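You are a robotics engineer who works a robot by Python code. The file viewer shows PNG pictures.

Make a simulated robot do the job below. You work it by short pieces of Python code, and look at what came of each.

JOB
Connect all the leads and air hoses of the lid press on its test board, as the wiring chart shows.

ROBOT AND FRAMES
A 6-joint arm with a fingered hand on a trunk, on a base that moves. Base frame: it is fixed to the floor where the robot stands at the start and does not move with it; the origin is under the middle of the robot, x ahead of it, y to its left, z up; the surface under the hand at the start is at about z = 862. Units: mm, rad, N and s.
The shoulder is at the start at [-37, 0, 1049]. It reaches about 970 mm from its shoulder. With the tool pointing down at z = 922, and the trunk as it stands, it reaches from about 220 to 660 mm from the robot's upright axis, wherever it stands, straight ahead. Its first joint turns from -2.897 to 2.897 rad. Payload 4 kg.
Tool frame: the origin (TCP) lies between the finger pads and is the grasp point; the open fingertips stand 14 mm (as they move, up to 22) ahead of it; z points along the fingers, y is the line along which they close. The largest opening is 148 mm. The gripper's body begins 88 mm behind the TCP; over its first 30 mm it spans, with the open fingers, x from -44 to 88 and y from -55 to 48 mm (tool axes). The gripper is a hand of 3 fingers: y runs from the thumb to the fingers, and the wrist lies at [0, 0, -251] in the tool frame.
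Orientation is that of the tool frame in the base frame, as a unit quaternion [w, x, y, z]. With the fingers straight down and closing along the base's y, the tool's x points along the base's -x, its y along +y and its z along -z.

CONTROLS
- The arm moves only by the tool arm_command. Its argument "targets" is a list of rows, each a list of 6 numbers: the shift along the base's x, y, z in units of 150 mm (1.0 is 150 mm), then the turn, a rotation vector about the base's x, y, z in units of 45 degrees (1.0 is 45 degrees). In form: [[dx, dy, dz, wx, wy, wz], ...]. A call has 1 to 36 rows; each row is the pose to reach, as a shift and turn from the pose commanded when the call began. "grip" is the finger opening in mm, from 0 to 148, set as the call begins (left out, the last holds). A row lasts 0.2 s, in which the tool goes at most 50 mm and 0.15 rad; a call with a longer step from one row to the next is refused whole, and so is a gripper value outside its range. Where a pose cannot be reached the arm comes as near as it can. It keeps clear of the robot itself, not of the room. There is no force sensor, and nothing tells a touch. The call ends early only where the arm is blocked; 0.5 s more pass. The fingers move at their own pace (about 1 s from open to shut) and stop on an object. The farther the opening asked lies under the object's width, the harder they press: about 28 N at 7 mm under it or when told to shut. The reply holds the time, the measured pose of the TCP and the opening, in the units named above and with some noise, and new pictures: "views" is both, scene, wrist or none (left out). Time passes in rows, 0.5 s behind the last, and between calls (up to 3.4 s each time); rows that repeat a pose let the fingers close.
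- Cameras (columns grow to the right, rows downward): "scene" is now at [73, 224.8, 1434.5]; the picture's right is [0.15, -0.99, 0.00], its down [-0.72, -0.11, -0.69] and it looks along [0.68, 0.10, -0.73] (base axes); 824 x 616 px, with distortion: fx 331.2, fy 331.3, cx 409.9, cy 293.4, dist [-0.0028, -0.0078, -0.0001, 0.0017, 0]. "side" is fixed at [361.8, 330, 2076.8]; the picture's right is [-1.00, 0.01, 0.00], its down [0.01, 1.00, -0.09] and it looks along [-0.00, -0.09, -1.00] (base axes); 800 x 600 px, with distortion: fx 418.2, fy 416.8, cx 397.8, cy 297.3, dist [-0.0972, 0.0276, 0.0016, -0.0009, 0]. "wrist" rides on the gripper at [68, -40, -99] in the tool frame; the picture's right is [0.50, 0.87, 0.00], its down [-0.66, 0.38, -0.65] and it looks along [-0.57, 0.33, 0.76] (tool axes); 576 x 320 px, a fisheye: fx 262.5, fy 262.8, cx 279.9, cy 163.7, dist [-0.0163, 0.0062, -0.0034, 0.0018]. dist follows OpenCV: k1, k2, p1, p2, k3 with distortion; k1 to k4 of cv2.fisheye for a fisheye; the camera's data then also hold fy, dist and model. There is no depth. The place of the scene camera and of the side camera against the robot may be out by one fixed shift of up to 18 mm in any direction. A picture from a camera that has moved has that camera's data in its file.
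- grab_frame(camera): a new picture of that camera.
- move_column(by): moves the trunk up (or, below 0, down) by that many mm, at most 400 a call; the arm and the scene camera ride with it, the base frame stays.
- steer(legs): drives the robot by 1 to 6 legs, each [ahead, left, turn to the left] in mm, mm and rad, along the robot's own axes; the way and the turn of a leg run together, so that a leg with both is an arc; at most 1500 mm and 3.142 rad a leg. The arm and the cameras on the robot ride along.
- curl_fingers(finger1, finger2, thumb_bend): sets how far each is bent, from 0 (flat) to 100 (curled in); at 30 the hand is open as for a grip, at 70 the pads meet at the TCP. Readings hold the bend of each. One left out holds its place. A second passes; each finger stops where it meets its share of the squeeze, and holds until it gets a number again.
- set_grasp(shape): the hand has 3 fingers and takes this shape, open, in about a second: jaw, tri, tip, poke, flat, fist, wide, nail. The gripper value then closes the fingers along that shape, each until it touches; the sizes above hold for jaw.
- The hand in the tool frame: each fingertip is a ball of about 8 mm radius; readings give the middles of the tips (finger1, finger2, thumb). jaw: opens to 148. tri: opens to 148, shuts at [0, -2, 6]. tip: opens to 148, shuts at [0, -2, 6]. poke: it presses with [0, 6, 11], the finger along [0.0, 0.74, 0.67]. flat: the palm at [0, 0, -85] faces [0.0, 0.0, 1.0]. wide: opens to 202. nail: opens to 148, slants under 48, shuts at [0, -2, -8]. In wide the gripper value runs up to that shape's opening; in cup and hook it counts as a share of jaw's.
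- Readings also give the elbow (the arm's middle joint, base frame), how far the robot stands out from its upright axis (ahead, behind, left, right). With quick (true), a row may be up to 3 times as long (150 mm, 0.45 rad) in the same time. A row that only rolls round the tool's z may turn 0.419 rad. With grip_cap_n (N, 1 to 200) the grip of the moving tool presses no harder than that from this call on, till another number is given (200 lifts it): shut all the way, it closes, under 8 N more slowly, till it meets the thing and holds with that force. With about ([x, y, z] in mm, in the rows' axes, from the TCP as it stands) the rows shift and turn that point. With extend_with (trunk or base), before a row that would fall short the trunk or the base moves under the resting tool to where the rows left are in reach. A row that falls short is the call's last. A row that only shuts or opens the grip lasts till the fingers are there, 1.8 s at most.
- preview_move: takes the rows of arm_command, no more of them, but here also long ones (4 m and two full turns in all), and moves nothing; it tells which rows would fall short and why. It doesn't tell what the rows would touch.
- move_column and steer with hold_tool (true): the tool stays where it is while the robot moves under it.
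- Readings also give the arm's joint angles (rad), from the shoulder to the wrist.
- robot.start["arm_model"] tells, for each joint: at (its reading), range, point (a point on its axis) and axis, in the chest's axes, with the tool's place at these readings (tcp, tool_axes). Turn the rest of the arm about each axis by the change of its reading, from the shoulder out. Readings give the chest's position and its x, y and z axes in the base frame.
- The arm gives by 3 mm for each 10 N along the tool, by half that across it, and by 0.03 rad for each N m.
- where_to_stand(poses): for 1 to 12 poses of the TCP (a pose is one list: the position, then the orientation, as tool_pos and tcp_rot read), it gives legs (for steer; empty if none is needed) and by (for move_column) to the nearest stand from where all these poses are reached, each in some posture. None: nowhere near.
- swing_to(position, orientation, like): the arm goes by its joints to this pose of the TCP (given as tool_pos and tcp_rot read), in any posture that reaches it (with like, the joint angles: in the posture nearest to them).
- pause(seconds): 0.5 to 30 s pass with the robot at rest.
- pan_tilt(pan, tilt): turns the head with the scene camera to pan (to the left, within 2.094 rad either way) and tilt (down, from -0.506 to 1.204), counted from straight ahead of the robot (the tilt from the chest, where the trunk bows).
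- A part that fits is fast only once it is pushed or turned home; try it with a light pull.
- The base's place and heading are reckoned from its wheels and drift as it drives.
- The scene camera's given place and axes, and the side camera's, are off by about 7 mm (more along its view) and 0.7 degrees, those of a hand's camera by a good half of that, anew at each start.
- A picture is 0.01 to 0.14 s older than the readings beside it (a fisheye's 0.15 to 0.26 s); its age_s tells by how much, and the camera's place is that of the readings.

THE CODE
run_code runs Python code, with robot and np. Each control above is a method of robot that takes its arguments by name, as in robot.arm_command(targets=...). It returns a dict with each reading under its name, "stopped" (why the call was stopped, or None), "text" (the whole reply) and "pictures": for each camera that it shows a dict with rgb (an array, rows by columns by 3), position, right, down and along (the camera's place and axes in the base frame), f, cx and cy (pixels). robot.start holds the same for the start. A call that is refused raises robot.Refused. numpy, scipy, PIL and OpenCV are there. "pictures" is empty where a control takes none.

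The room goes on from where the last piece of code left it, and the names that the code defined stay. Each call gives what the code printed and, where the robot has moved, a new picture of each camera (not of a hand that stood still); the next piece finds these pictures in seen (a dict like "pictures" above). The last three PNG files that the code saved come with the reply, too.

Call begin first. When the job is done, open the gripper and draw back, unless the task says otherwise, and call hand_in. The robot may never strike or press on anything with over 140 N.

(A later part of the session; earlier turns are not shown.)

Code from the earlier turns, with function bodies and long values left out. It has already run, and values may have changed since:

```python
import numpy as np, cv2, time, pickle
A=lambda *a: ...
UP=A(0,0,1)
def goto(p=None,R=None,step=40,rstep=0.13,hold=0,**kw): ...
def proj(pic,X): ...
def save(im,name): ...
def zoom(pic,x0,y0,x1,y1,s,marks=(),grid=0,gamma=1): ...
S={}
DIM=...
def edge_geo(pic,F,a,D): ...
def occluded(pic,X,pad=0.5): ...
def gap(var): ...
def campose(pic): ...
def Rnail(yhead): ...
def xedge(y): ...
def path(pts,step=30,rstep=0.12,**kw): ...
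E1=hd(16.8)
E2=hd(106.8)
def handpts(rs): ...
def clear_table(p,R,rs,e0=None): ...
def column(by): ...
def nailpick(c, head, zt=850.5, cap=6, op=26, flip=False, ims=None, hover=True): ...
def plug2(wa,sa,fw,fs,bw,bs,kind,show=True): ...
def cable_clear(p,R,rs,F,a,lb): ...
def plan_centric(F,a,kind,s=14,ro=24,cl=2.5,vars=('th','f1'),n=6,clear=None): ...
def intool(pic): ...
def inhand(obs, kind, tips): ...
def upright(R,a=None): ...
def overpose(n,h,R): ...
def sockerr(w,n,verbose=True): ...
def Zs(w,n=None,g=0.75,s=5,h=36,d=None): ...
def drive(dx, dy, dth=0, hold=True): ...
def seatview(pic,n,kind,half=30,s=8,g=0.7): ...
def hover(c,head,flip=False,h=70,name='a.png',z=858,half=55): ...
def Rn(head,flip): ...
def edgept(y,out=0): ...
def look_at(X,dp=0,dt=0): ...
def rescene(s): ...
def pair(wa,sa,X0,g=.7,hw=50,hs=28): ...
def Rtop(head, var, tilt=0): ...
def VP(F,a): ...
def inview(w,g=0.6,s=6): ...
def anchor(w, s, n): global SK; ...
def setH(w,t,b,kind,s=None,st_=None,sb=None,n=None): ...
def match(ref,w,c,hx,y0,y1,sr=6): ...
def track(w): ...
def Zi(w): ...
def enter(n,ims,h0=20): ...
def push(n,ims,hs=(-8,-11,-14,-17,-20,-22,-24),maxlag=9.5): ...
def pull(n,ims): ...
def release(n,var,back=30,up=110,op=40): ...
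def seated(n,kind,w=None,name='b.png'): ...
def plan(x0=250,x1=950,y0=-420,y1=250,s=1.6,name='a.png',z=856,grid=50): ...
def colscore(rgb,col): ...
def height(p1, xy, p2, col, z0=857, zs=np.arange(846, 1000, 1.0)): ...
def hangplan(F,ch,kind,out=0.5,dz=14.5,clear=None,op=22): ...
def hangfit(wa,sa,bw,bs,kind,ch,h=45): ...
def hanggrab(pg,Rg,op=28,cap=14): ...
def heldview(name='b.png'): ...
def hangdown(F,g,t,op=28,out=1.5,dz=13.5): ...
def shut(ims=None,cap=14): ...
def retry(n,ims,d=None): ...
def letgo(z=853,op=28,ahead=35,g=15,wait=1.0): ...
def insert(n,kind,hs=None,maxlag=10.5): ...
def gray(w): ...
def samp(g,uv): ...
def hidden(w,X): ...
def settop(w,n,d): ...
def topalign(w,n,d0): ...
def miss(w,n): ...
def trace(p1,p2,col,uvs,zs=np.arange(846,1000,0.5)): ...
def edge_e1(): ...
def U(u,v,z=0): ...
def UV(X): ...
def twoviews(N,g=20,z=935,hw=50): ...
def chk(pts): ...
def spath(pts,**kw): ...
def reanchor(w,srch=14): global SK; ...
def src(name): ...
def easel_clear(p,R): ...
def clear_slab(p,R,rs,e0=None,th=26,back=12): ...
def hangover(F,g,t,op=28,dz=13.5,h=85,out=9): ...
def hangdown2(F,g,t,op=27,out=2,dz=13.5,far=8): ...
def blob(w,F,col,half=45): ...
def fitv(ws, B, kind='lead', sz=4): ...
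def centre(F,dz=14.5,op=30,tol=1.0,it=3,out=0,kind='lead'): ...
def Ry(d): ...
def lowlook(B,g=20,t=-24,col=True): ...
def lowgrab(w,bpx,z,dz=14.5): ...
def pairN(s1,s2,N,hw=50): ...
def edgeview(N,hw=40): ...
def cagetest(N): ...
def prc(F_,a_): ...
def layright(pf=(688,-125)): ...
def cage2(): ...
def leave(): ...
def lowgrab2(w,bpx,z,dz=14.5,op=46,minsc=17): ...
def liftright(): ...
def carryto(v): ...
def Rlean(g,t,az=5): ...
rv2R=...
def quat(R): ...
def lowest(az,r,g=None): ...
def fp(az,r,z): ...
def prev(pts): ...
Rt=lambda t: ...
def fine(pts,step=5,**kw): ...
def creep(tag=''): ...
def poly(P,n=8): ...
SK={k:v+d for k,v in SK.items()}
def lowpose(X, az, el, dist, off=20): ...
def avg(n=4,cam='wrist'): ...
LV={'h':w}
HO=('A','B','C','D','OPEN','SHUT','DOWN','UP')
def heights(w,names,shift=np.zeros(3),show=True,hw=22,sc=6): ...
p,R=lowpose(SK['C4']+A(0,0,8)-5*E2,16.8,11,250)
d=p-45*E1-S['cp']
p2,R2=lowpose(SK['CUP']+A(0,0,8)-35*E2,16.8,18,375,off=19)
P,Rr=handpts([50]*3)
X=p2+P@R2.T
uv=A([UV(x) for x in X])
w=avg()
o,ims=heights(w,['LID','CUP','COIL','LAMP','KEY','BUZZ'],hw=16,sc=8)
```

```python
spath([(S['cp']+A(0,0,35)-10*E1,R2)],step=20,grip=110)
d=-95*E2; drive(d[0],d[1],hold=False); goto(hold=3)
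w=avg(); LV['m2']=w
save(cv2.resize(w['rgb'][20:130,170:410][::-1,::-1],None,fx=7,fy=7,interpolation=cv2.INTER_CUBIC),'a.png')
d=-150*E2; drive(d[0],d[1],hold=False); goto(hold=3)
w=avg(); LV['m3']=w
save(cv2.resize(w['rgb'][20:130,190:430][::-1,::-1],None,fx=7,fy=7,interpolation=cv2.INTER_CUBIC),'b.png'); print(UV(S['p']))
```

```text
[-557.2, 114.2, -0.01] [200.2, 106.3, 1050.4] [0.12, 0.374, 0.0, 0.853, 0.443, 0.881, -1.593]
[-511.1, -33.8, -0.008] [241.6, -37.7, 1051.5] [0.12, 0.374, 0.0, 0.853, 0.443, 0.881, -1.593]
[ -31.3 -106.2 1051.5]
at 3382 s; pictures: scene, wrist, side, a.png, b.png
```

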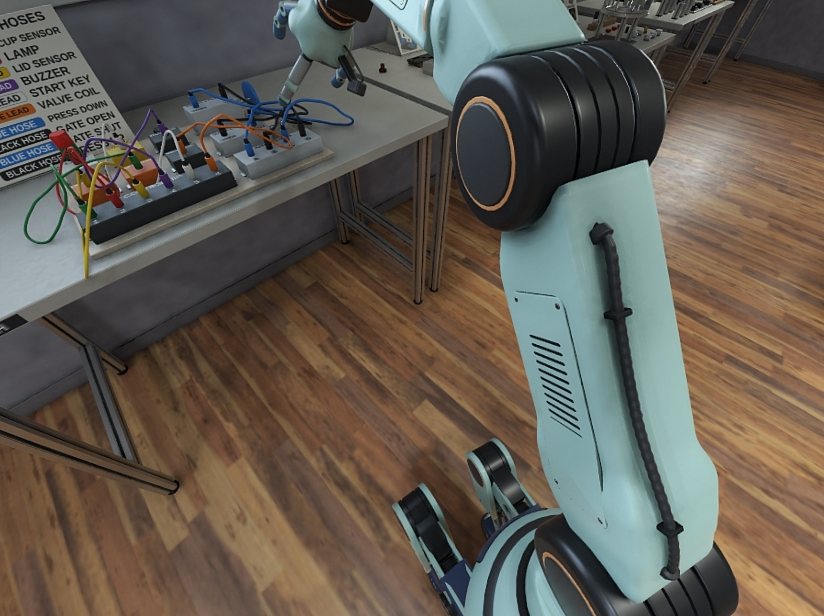

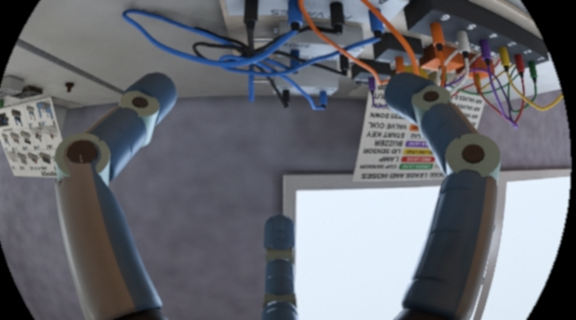

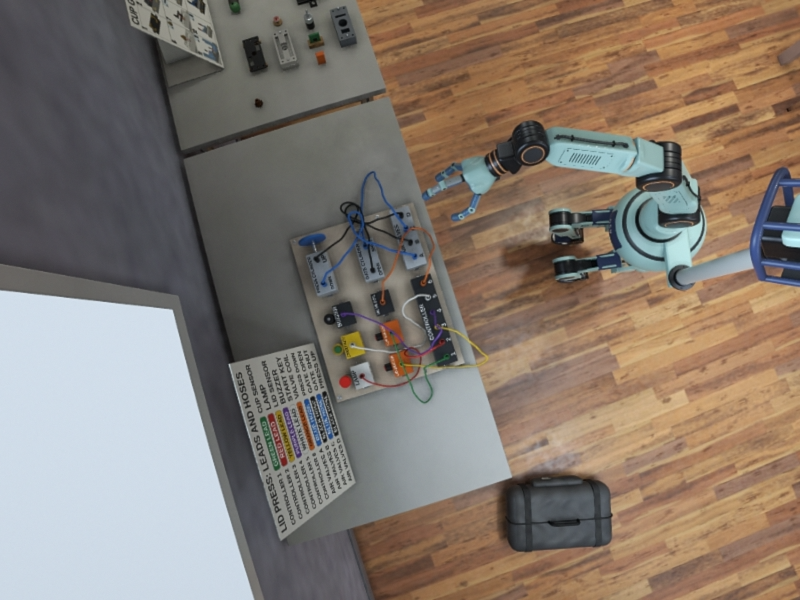

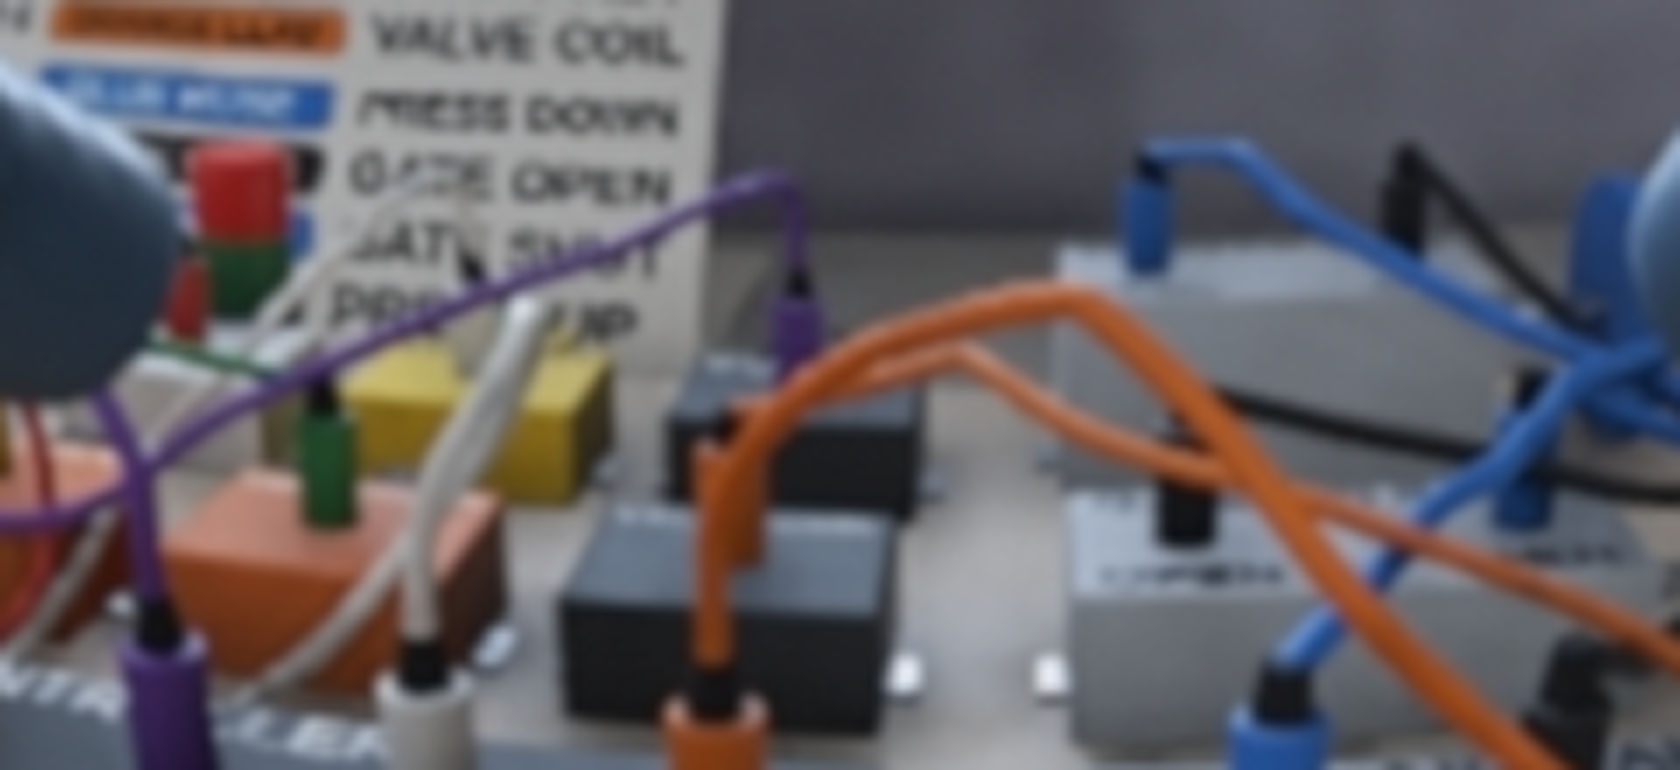

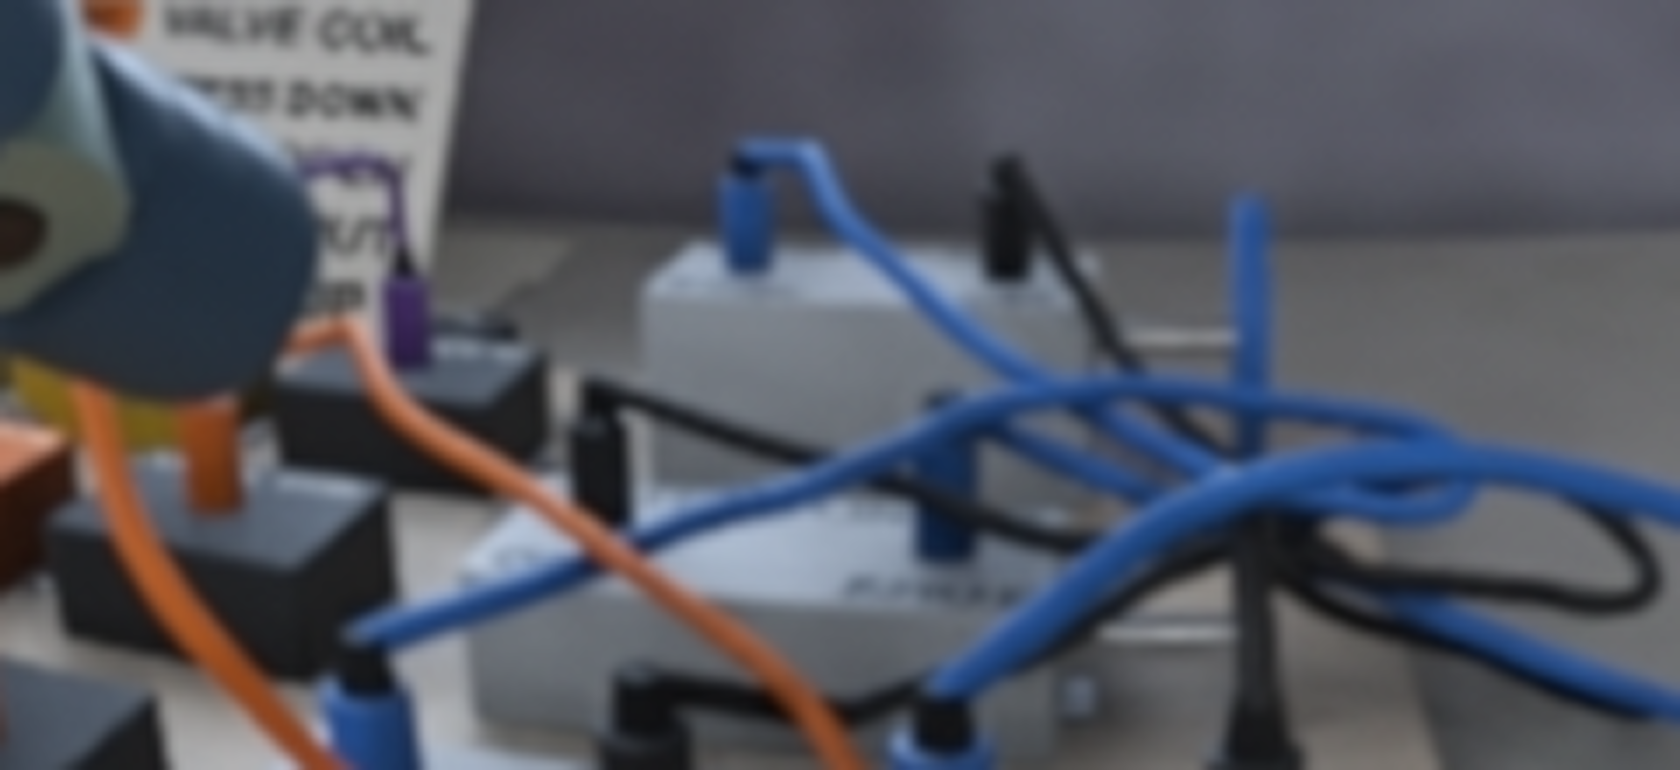

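```python
from scipy.optimize import minimize
def prep(w):
    im=cv2.GaussianBlur(w['rgb'].astype(np.float32),(0,0),0.5); G={}
    for n in SK:
        kind='hose' if n in HO else 'lead'
        X,uv,nn,part=edge_geo(w,SK[n],-UP,DIM[kind]); ok=(~occluded(w,X))&(X[:,2]>SK[n][2]-0.1)&(X[:,2]<SK[n][2]+DIM[kind]['lb']+6)&(uv[:,1]>8)&(uv[:,0]>30)&(uv[:,0]<540)
        if ok.sum()>0.6*((X[:,2]>SK[n][2]-0.1)&(X[:,2]<SK[n][2]+DIM[kind]['lb']+6)).sum(): G[n]=(X[ok],nn[ok])
    return im,G
def esc(im,uv,nn):
    g=lambda q:cv2.remap(im,q[None,:,0].astype(np.float32),q[None,:,1].astype(np.float32),cv2.INTER_LINEAR)[0]
    return np.sqrt(np.minimum(np.linalg.norm(g(uv+nn)-g(uv-nn),axis=1),70))
def moved(w,X,x):
    C=campose(w)[0]; return (X-C)@rv2R(A(x[:3])/400).T+C+A(x[3],x[4],x[5])
RES={}
for key in ('h','c','m','m2','m3'):
    w=LV[key]; im,G=prep(w); X=np.vstack([g[0] for g in G.values()]); NN=np.vstack([g[1] for g in G.values()])
    f=lambda x:-esc(im,proj(w,moved(w,X,x)),NN).mean()+1e-3*((A(x)/A(6,6,10,12,12,3))**2).sum()*10
    st=sorted([(f(np.r_[0,0,yw,(a*E1+b*E2)[:2],dz]),tuple(np.r_[0,0,yw,(a*E1+b*E2)[:2],dz])) for yw in (-8,-4,0,4,8) for a in (-14,-7,0,7,14) for b in range(-14,15,2) for dz in (-3,0,3)])[:5]
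    best=min((minimize(f,A(s_[1]),method='Powell',options=dict(xtol=0.05,ftol=1e-4)) for s_ in st),key=lambda r:r.fun); x=best.x
    out={}
    for n,(Xn,nn) in G.items():
        hz=np.abs(nn[:,1])>0.6
        if hz.sum()<4: continue
        zs=np.arange(-5,8.1,0.25); sc=A([esc(im,proj(w,moved(w,Xn[hz]+A(0,0,z),x)),nn[hz]).mean() for z in zs]); out[n]=float(zs[sc.argmax()]); RES.setdefault(n,[]).append(out[n])
    print(key,x.round(1),round(-best.fun,2)); LV[key+'_x']=x
    if key in('m2','m3'):
        big=cv2.resize(w['rgb'][20:130,170:430],None,fx=6,fy=6,interpolation=cv2.INTER_CUBIC).copy()
        for q in proj(w,moved(w,X,x)): cv2.circle(big,(int((q[0]+.5-170)*6),int((q[1]+.5-20)*6)),1,(0,255,255),-1)
        save(big[::-1,::-1],'a.png' if key=='m2' else 'b.png')
for n in SK: print(n,RES.get(n),np.median(RES[n]) if n in RES else None)
```

```text
h [ -0.7  -2.3 -17.7 -15.4   8.6  -1.5] 6.4
c [ -1.7  -2.4 -16.7  -3.9   9.7  -1.2] 6.61
m [ -1.8  -0.3 -16.6  -5.2  10.2  -0.5] 6.84
m2 [ -1.5   1.  -17.4  -7.4  11.2   0.2] 6.59
m3 [ -0.8   1.1 -16.7 -16.7   7.2   1. ] 6.71
C1 [0.0, 1.25, 1.0, 1.0, 0.75] 1.0
C2 [0.0, 0.0, -2.25, 1.25, 1.25] 0.0
C3 [0.75, -0.25, 0.25, -0.25, 2.0] 0.25
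C4 [-0.25, 1.0, 0.25, -4.5, 0.25] 0.25
C5 [0.0, 0.0, -0.75, -5.0, 0.0] 0.0
C6 [0.25, -0.5, 0.0, 0.0, -0.5] 0.0
A [1.0, 0.75, -1.75, -2.25, 1.5] 0.75
B [-0.5, -1.5, 0.25, 0.25, 7.75] 0.25
C [2.0, 0.0, -0.25, 8.0, -1.0] 0.0
D [1.5, 1.0, 0.75, 0.5, 1.75] 1.0
LID [4.25, -0.25, 0.0, -0.5] -0.125
CUP [-0.75, -0.5, 1.0, 3.0, 1.0] 1.0
COIL [-0.25, 0.25, -0.25, 7.0, 1.0] 0.25
OPEN [0.0, -1.0, -0.75, 6.25] -0.375
SHUT [5.25, 8.0, 8.0, 0.75, 2.0] 5.25
LAMP [-4.0, -2.0, 4.25, 8.0] 1.125
KEY [0.25, 2.25, 0.0, 0.0] 0.125
BUZZ [0.75, 2.0, -2.75, 5.0, 1.75] 1.75
DOWN [0.25, 1.75] 1.0
UP [0.0, 1.75, 7.75, 0.0] 0.875
at 3382 s; pictures: a.png, b.png
```

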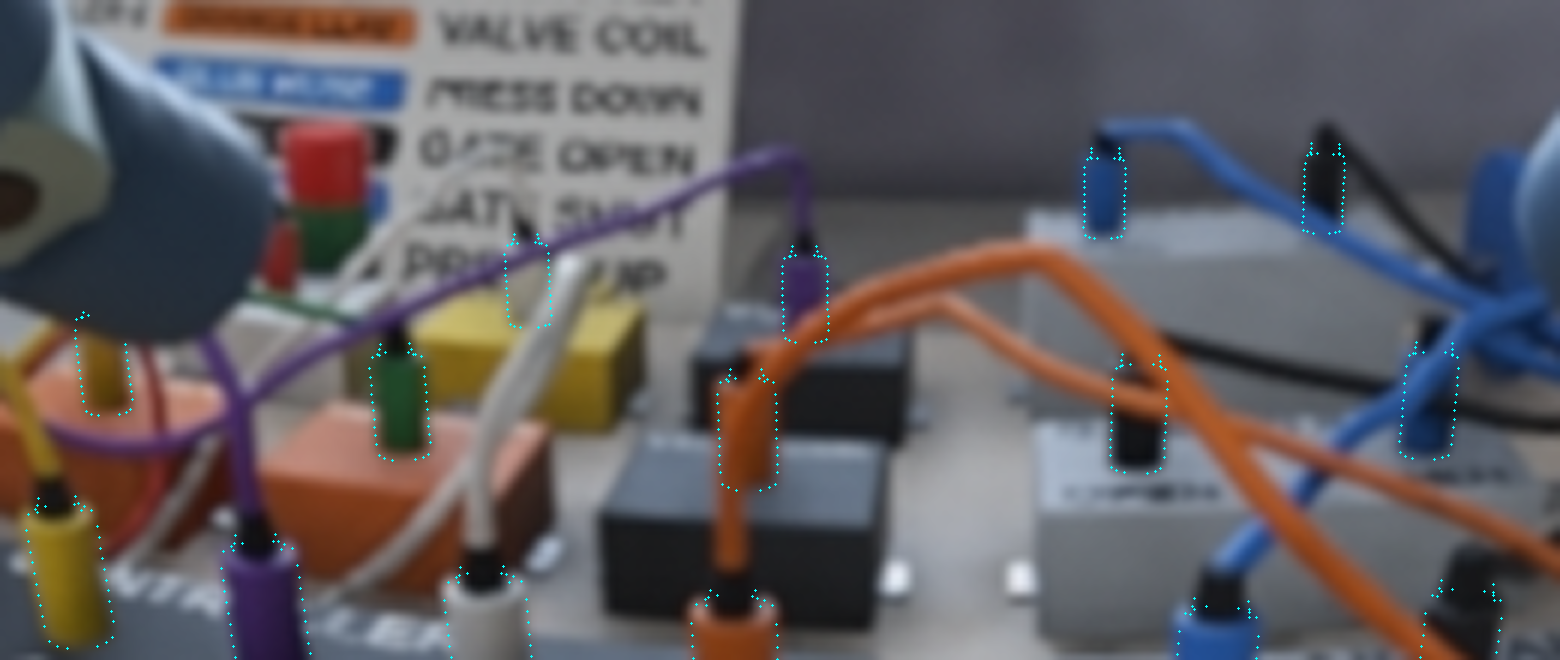

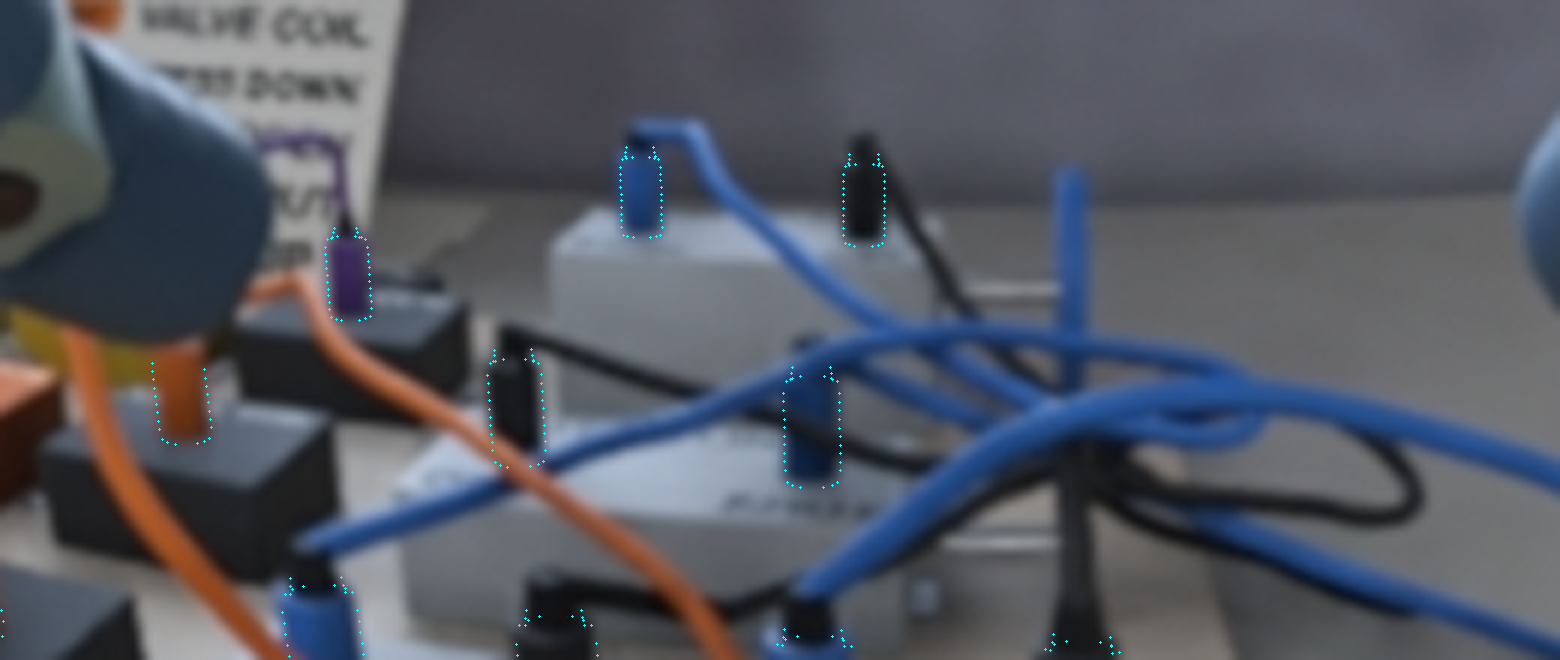

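```python
x=LV['m3_x']; w=LV['m3']; SKc={k:moved(w,v[None],x)[0] for k,v in SK.items()}; print(SKc['SHUT']-SK['SHUT'])
spath([(S['cp'],S['cR'])],grip=70)
drive(130,0,hold=True)
p3,R3=lowpose(SKc['SHUT']+A(0,0,8)+20*E2,16.8,31,235,off=14); print(UV(p3))
P,Rr=handpts([44]*3); X=p3+P@R3.T; print('min z',(X[:,2]-Rr).min())
```

```text
[-12.06  -7.36  -0.12]
[-387.0, -29.1, -0.006] [242.4, -38.0, 1050.6] [0.164, -0.045, 0.0, 1.496, 0.599, 0.707, -1.801]
[109.3 -65.5 989.4]
min z 963.1988428227593
at 3387 s; pictures: scene, wrist, side
```

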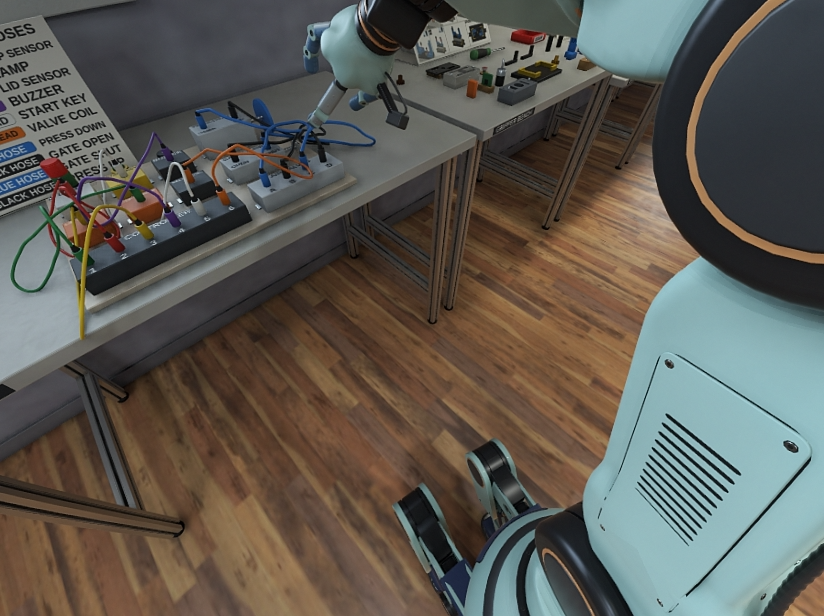

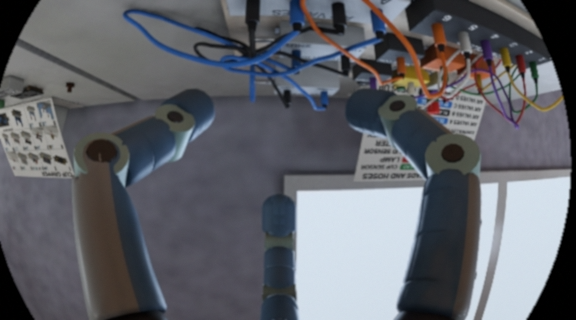

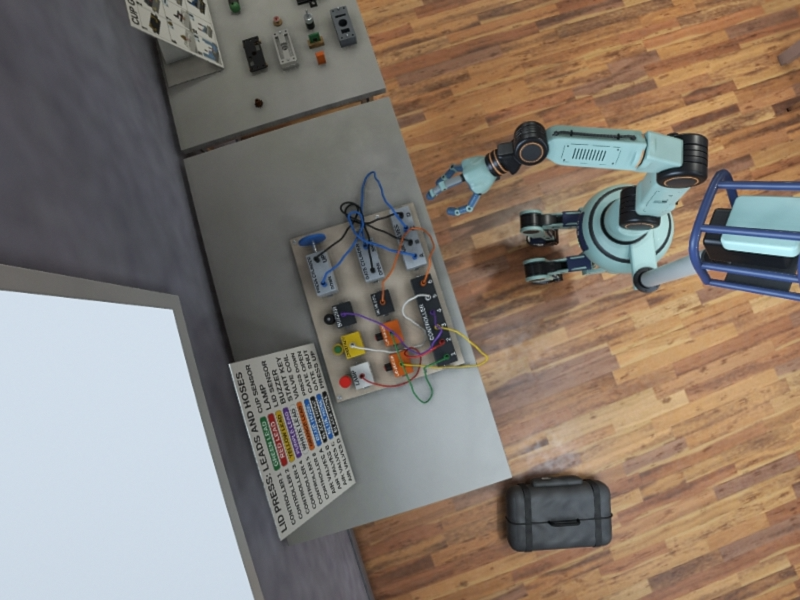

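```python
p3,R3=lowpose(SKc['SHUT']+A(0,0,8)+5*E2,16.8,35,245,off=25); print(UV(p3))
P,Rr=handpts([44]*3); X=p3+P@R3.T; mz=(X[:,2]-Rr).min(); print('min z',mz)
if mz>995:
    spath([(p3,R3)],step=20); goto(hold=4); w=avg(); LV['s']=w
    save(cv2.resize(w['rgb'][0:140,170:410][::-1,::-1],None,fx=6,fy=6,interpolation=cv2.INTER_CUBIC),'a.png')
    s=avg(3,'scene'); save(zoom(s,170,80,390,220,7,grid=50,gamma=0.9),'b.png')
```

```text
[ 113.8  -80.5 1023.4]
min z 995.4845125426154
at 3390 s; pictures: scene, wrist, side, a.png, b.png
```

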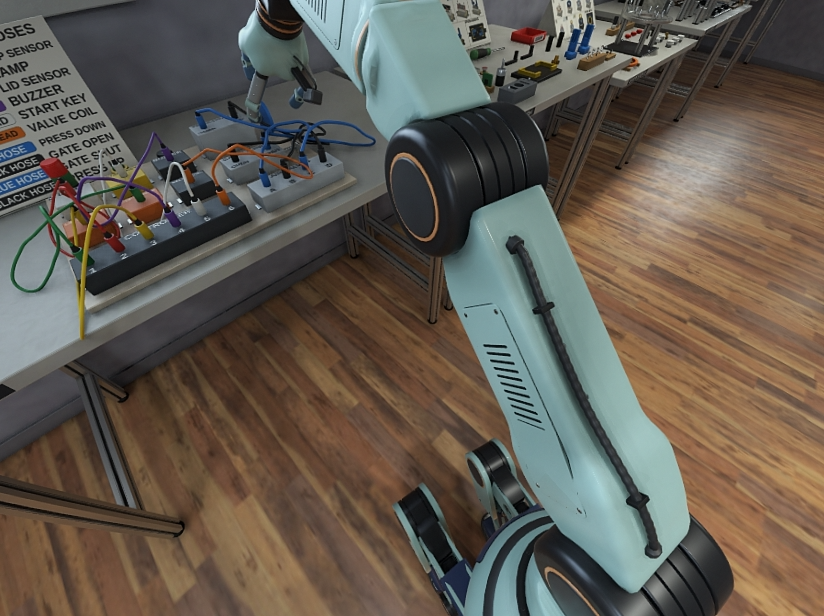

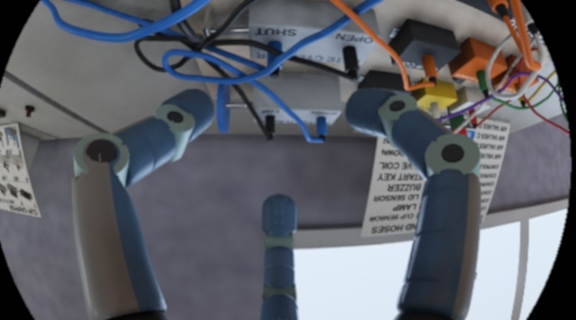

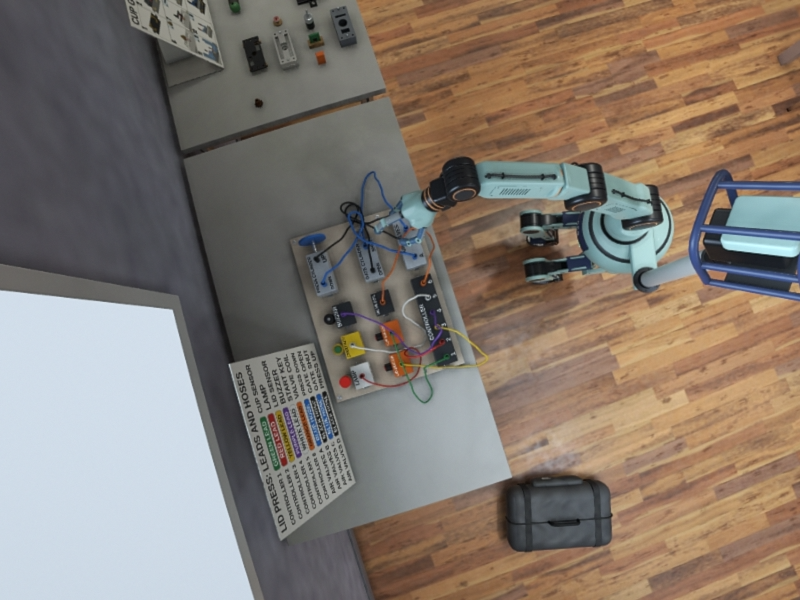

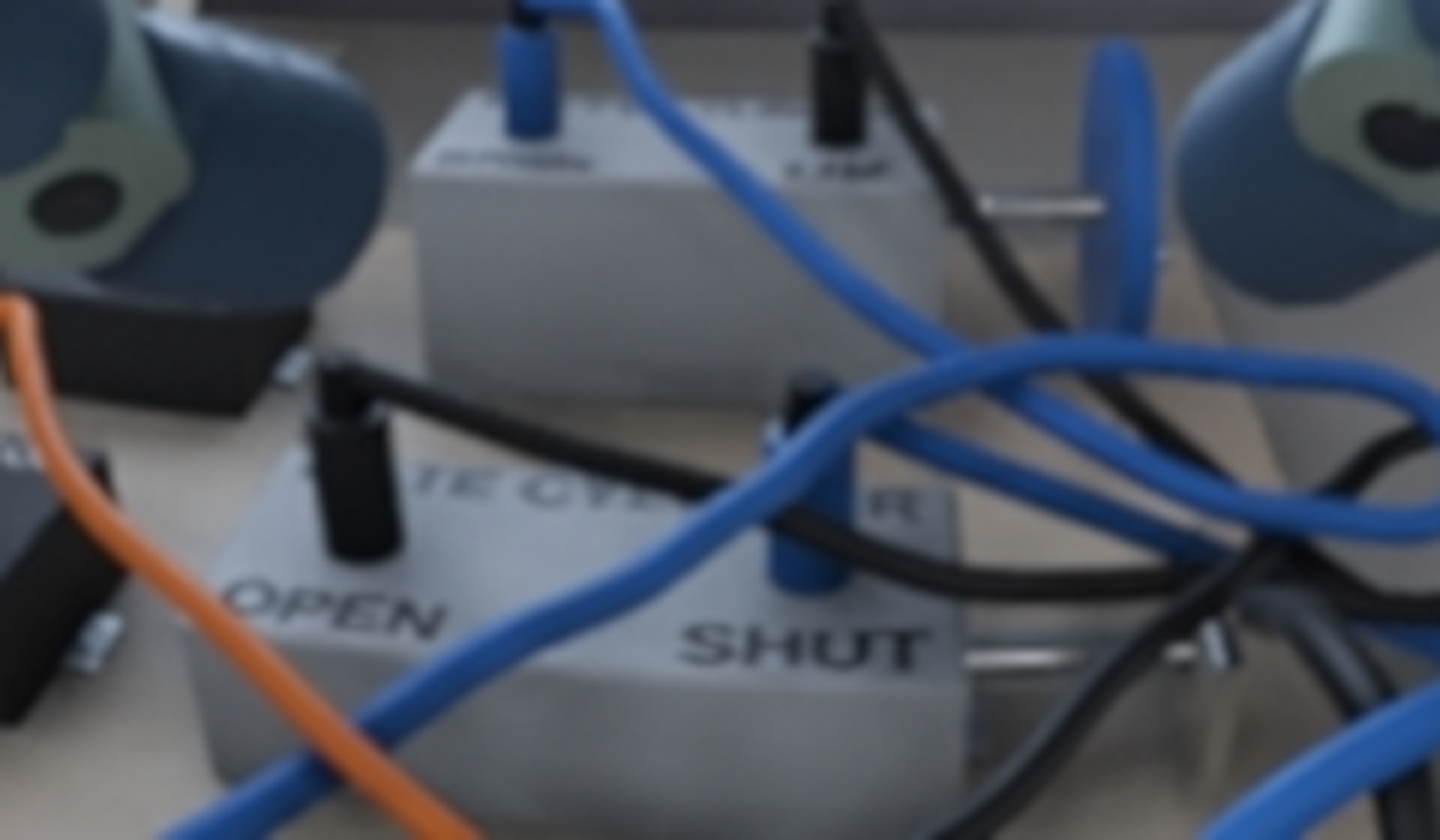

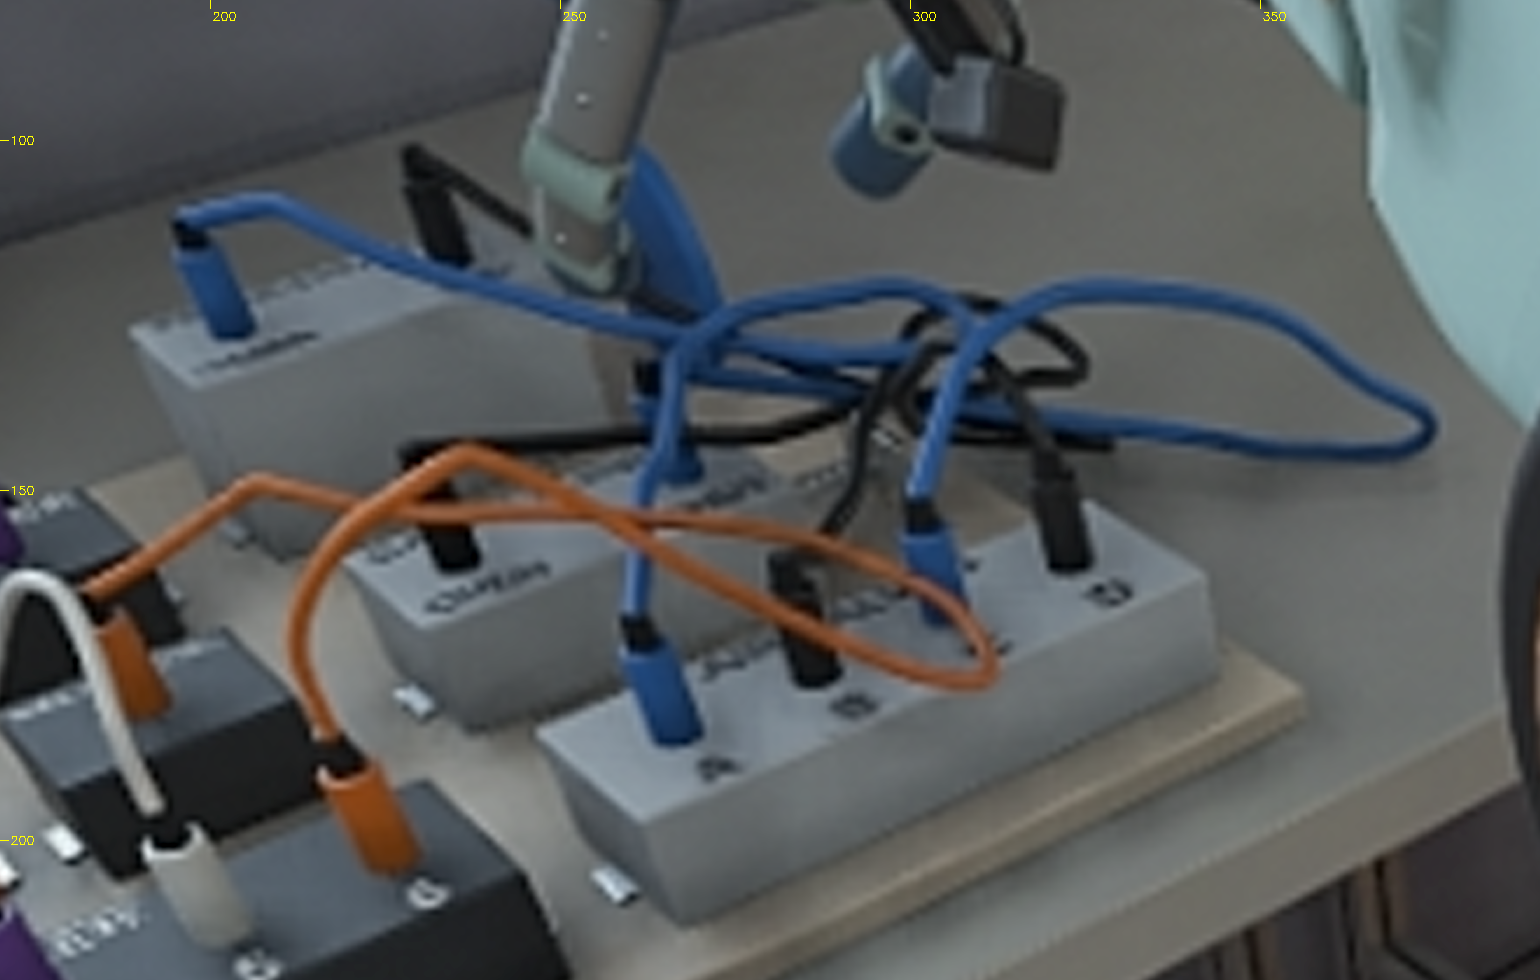

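```python
column(130)
ims=[]
for az,el,Xt in ((16.8,62,U(200,-175,905)),(50,55,U(200,-175,905))):
    p4,R4=lowpose(Xt,az,el,250,off=10); P,Rr=handpts([62]*3); X=p4+P@R4.T; mz=(X[:,2]-Rr).min(); print(UV(p4),'min z',mz)
    if mz<990: p4=p4+A(0,0,995-mz)
    spath([(p4,R4)],step=20,grip=110); goto(hold=4); w=avg(); LV['t%d'%az]=w
    im=(255*(w['rgb'][0:230,130:450]/255.)**0.65).astype(np.uint8)
    ims.append(cv2.resize(im[::-1,::-1],None,fx=4.5,fy=4.5,interpolation=cv2.INTER_CUBIC))
save(ims[0],'a.png'); save(ims[1],'b.png')
```

```text
[-451.9, -32.5, 994.3] [-137.0, 180.0]
[ 156.6 -174.8 1027.5] min z 1009.4714539453292
path not ok False -9 9 [-0.01  0.8   0.44  0.12  1.26 -1.34]
Traceback (most recent call last):
  File "code448", line 6, in <module>
    spath([(p4,R4)],step=20,grip=110); goto(hold=4); w=avg(); LV['t%d'%az]=w
    ~~~~~^^^^^^^^^^^^^^^^^^^^^^^^^^^^
Stop
at 3392 s; pictures: scene, wrist, side
```

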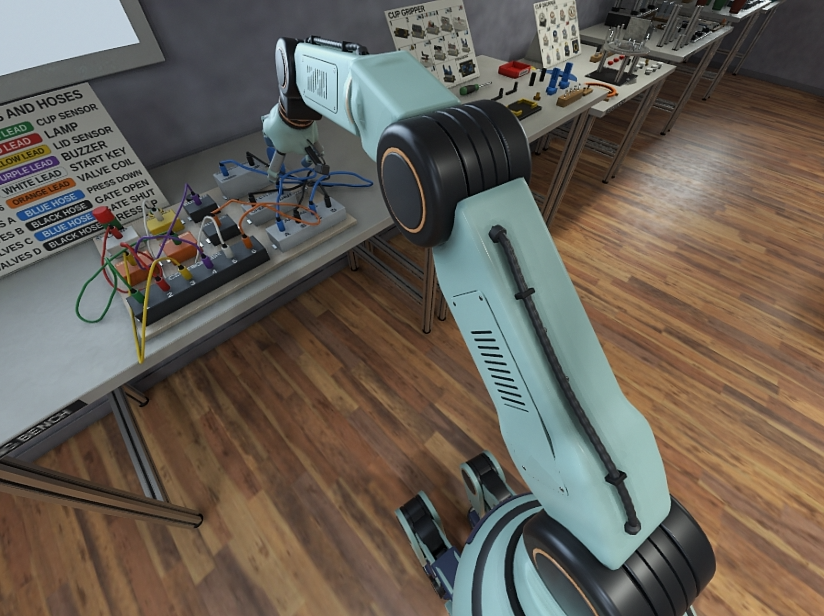

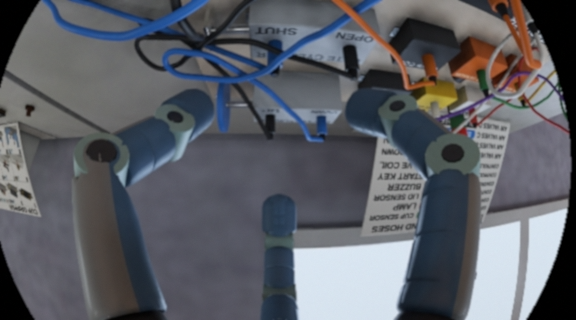

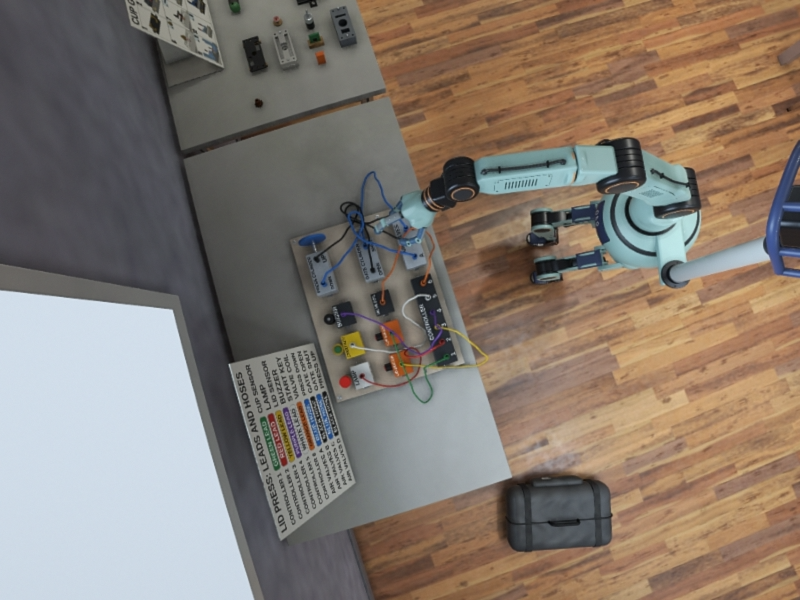

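```python
drive(170,-40,hold=True)
ims=[]
for az,el,Xt in ((16.8,62,U(195,-185,905)),(45,52,U(195,-185,905))):
    p4,R4=lowpose(Xt,az,el,250,off=10); P,Rr=handpts([62]*3); X=p4+P@R4.T; mz=(X[:,2]-Rr).min(); print(UV(p4),'min z',mz)
    if mz<995: p4=p4+A(0,0,995-mz)
    spath([(p4,R4)],step=20,grip=110); goto(hold=4); w=avg(); LV['t%d'%az]=w
    im=(255*(w['rgb'][0:230,130:450]/255.)**0.65).astype(np.uint8)
    ims.append(cv2.resize(im[::-1,::-1],None,fx=4.5,fy=4.5,interpolation=cv2.INTER_CUBIC)); save(ims[-1],'ab'[len(ims)-1]+'.png')
```

```text
[-218.5, -69.9, -0.006] [366.6, 29.3, 1023.2] [-0.141, 0.098, 0.0, 1.728, 0.188, 0.443, -1.36]
[ 151.6 -184.8 1027.5] min z 1009.4714539453292
path not ok False -9 9 [-0.03  0.84  0.29 -0.02  1.85 -1.32]
Traceback (most recent call last):
  File "code449", line 6, in <module>
    spath([(p4,R4)],step=20,grip=110); goto(hold=4); w=avg(); LV['t%d'%az]=w
    ~~~~~^^^^^^^^^^^^^^^^^^^^^^^^^^^^
Stop
at 3397 s; pictures: scene, wrist, side
```

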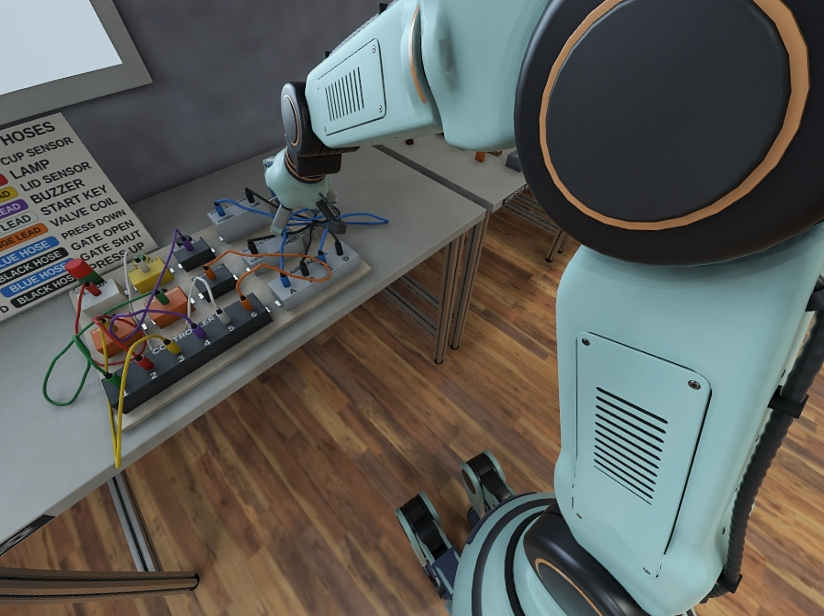

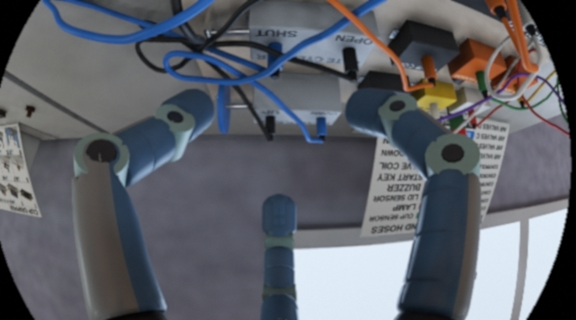

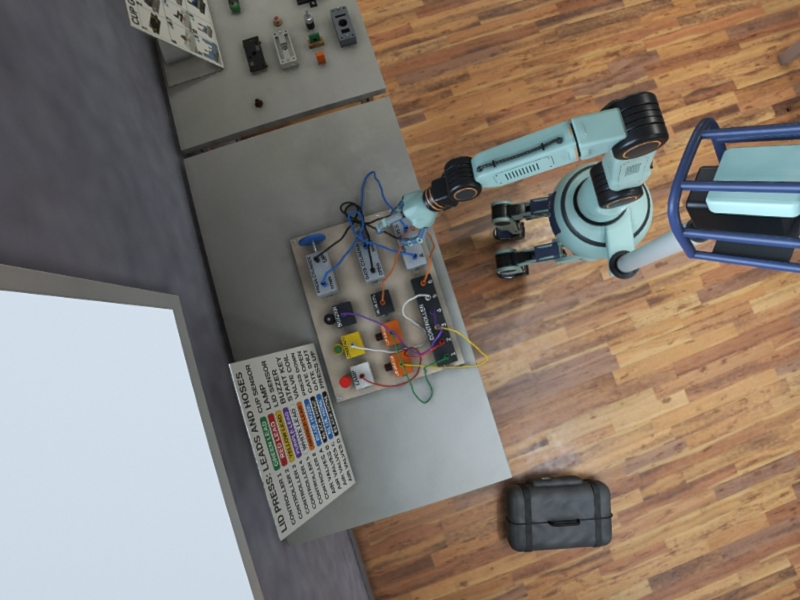

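```python
column(60)
ims=[]
for az,el,Xt in ((16.8,56,U(195,-185,905)),(42,50,U(195,-185,905))):
    p4,R4=lowpose(Xt,az,el,255,off=22); P,Rr=handpts([62]*3); X=p4+P@R4.T; mz=(X[:,2]-Rr).min(); print(UV(p4),'min z',mz)
    if mz<995: p4=p4+A(0,0,995-mz)
    spath([(p4,R4)],step=20,grip=110); goto(hold=4); w=avg(); LV['t%d'%az]=w
    im=(255*(w['rgb'][0:190,130:450]/255.)**0.65).astype(np.uint8)
    ims.append(cv2.resize(im[::-1,::-1],None,fx=5,fy=5,interpolation=cv2.INTER_CUBIC)); save(ims[-1],'ab'[len(ims)-1]+'.png')
```

```text
[-285.0, -71.1, 1048.6] [-197.0, 120.0]
[ 153.1 -184.8 1045.8] min z 1022.4351891596584
[ 143.9 -208.8 1040.7] min z 1014.4072468804469
at 3403 s; pictures: scene, wrist, side, a.png, b.png
```

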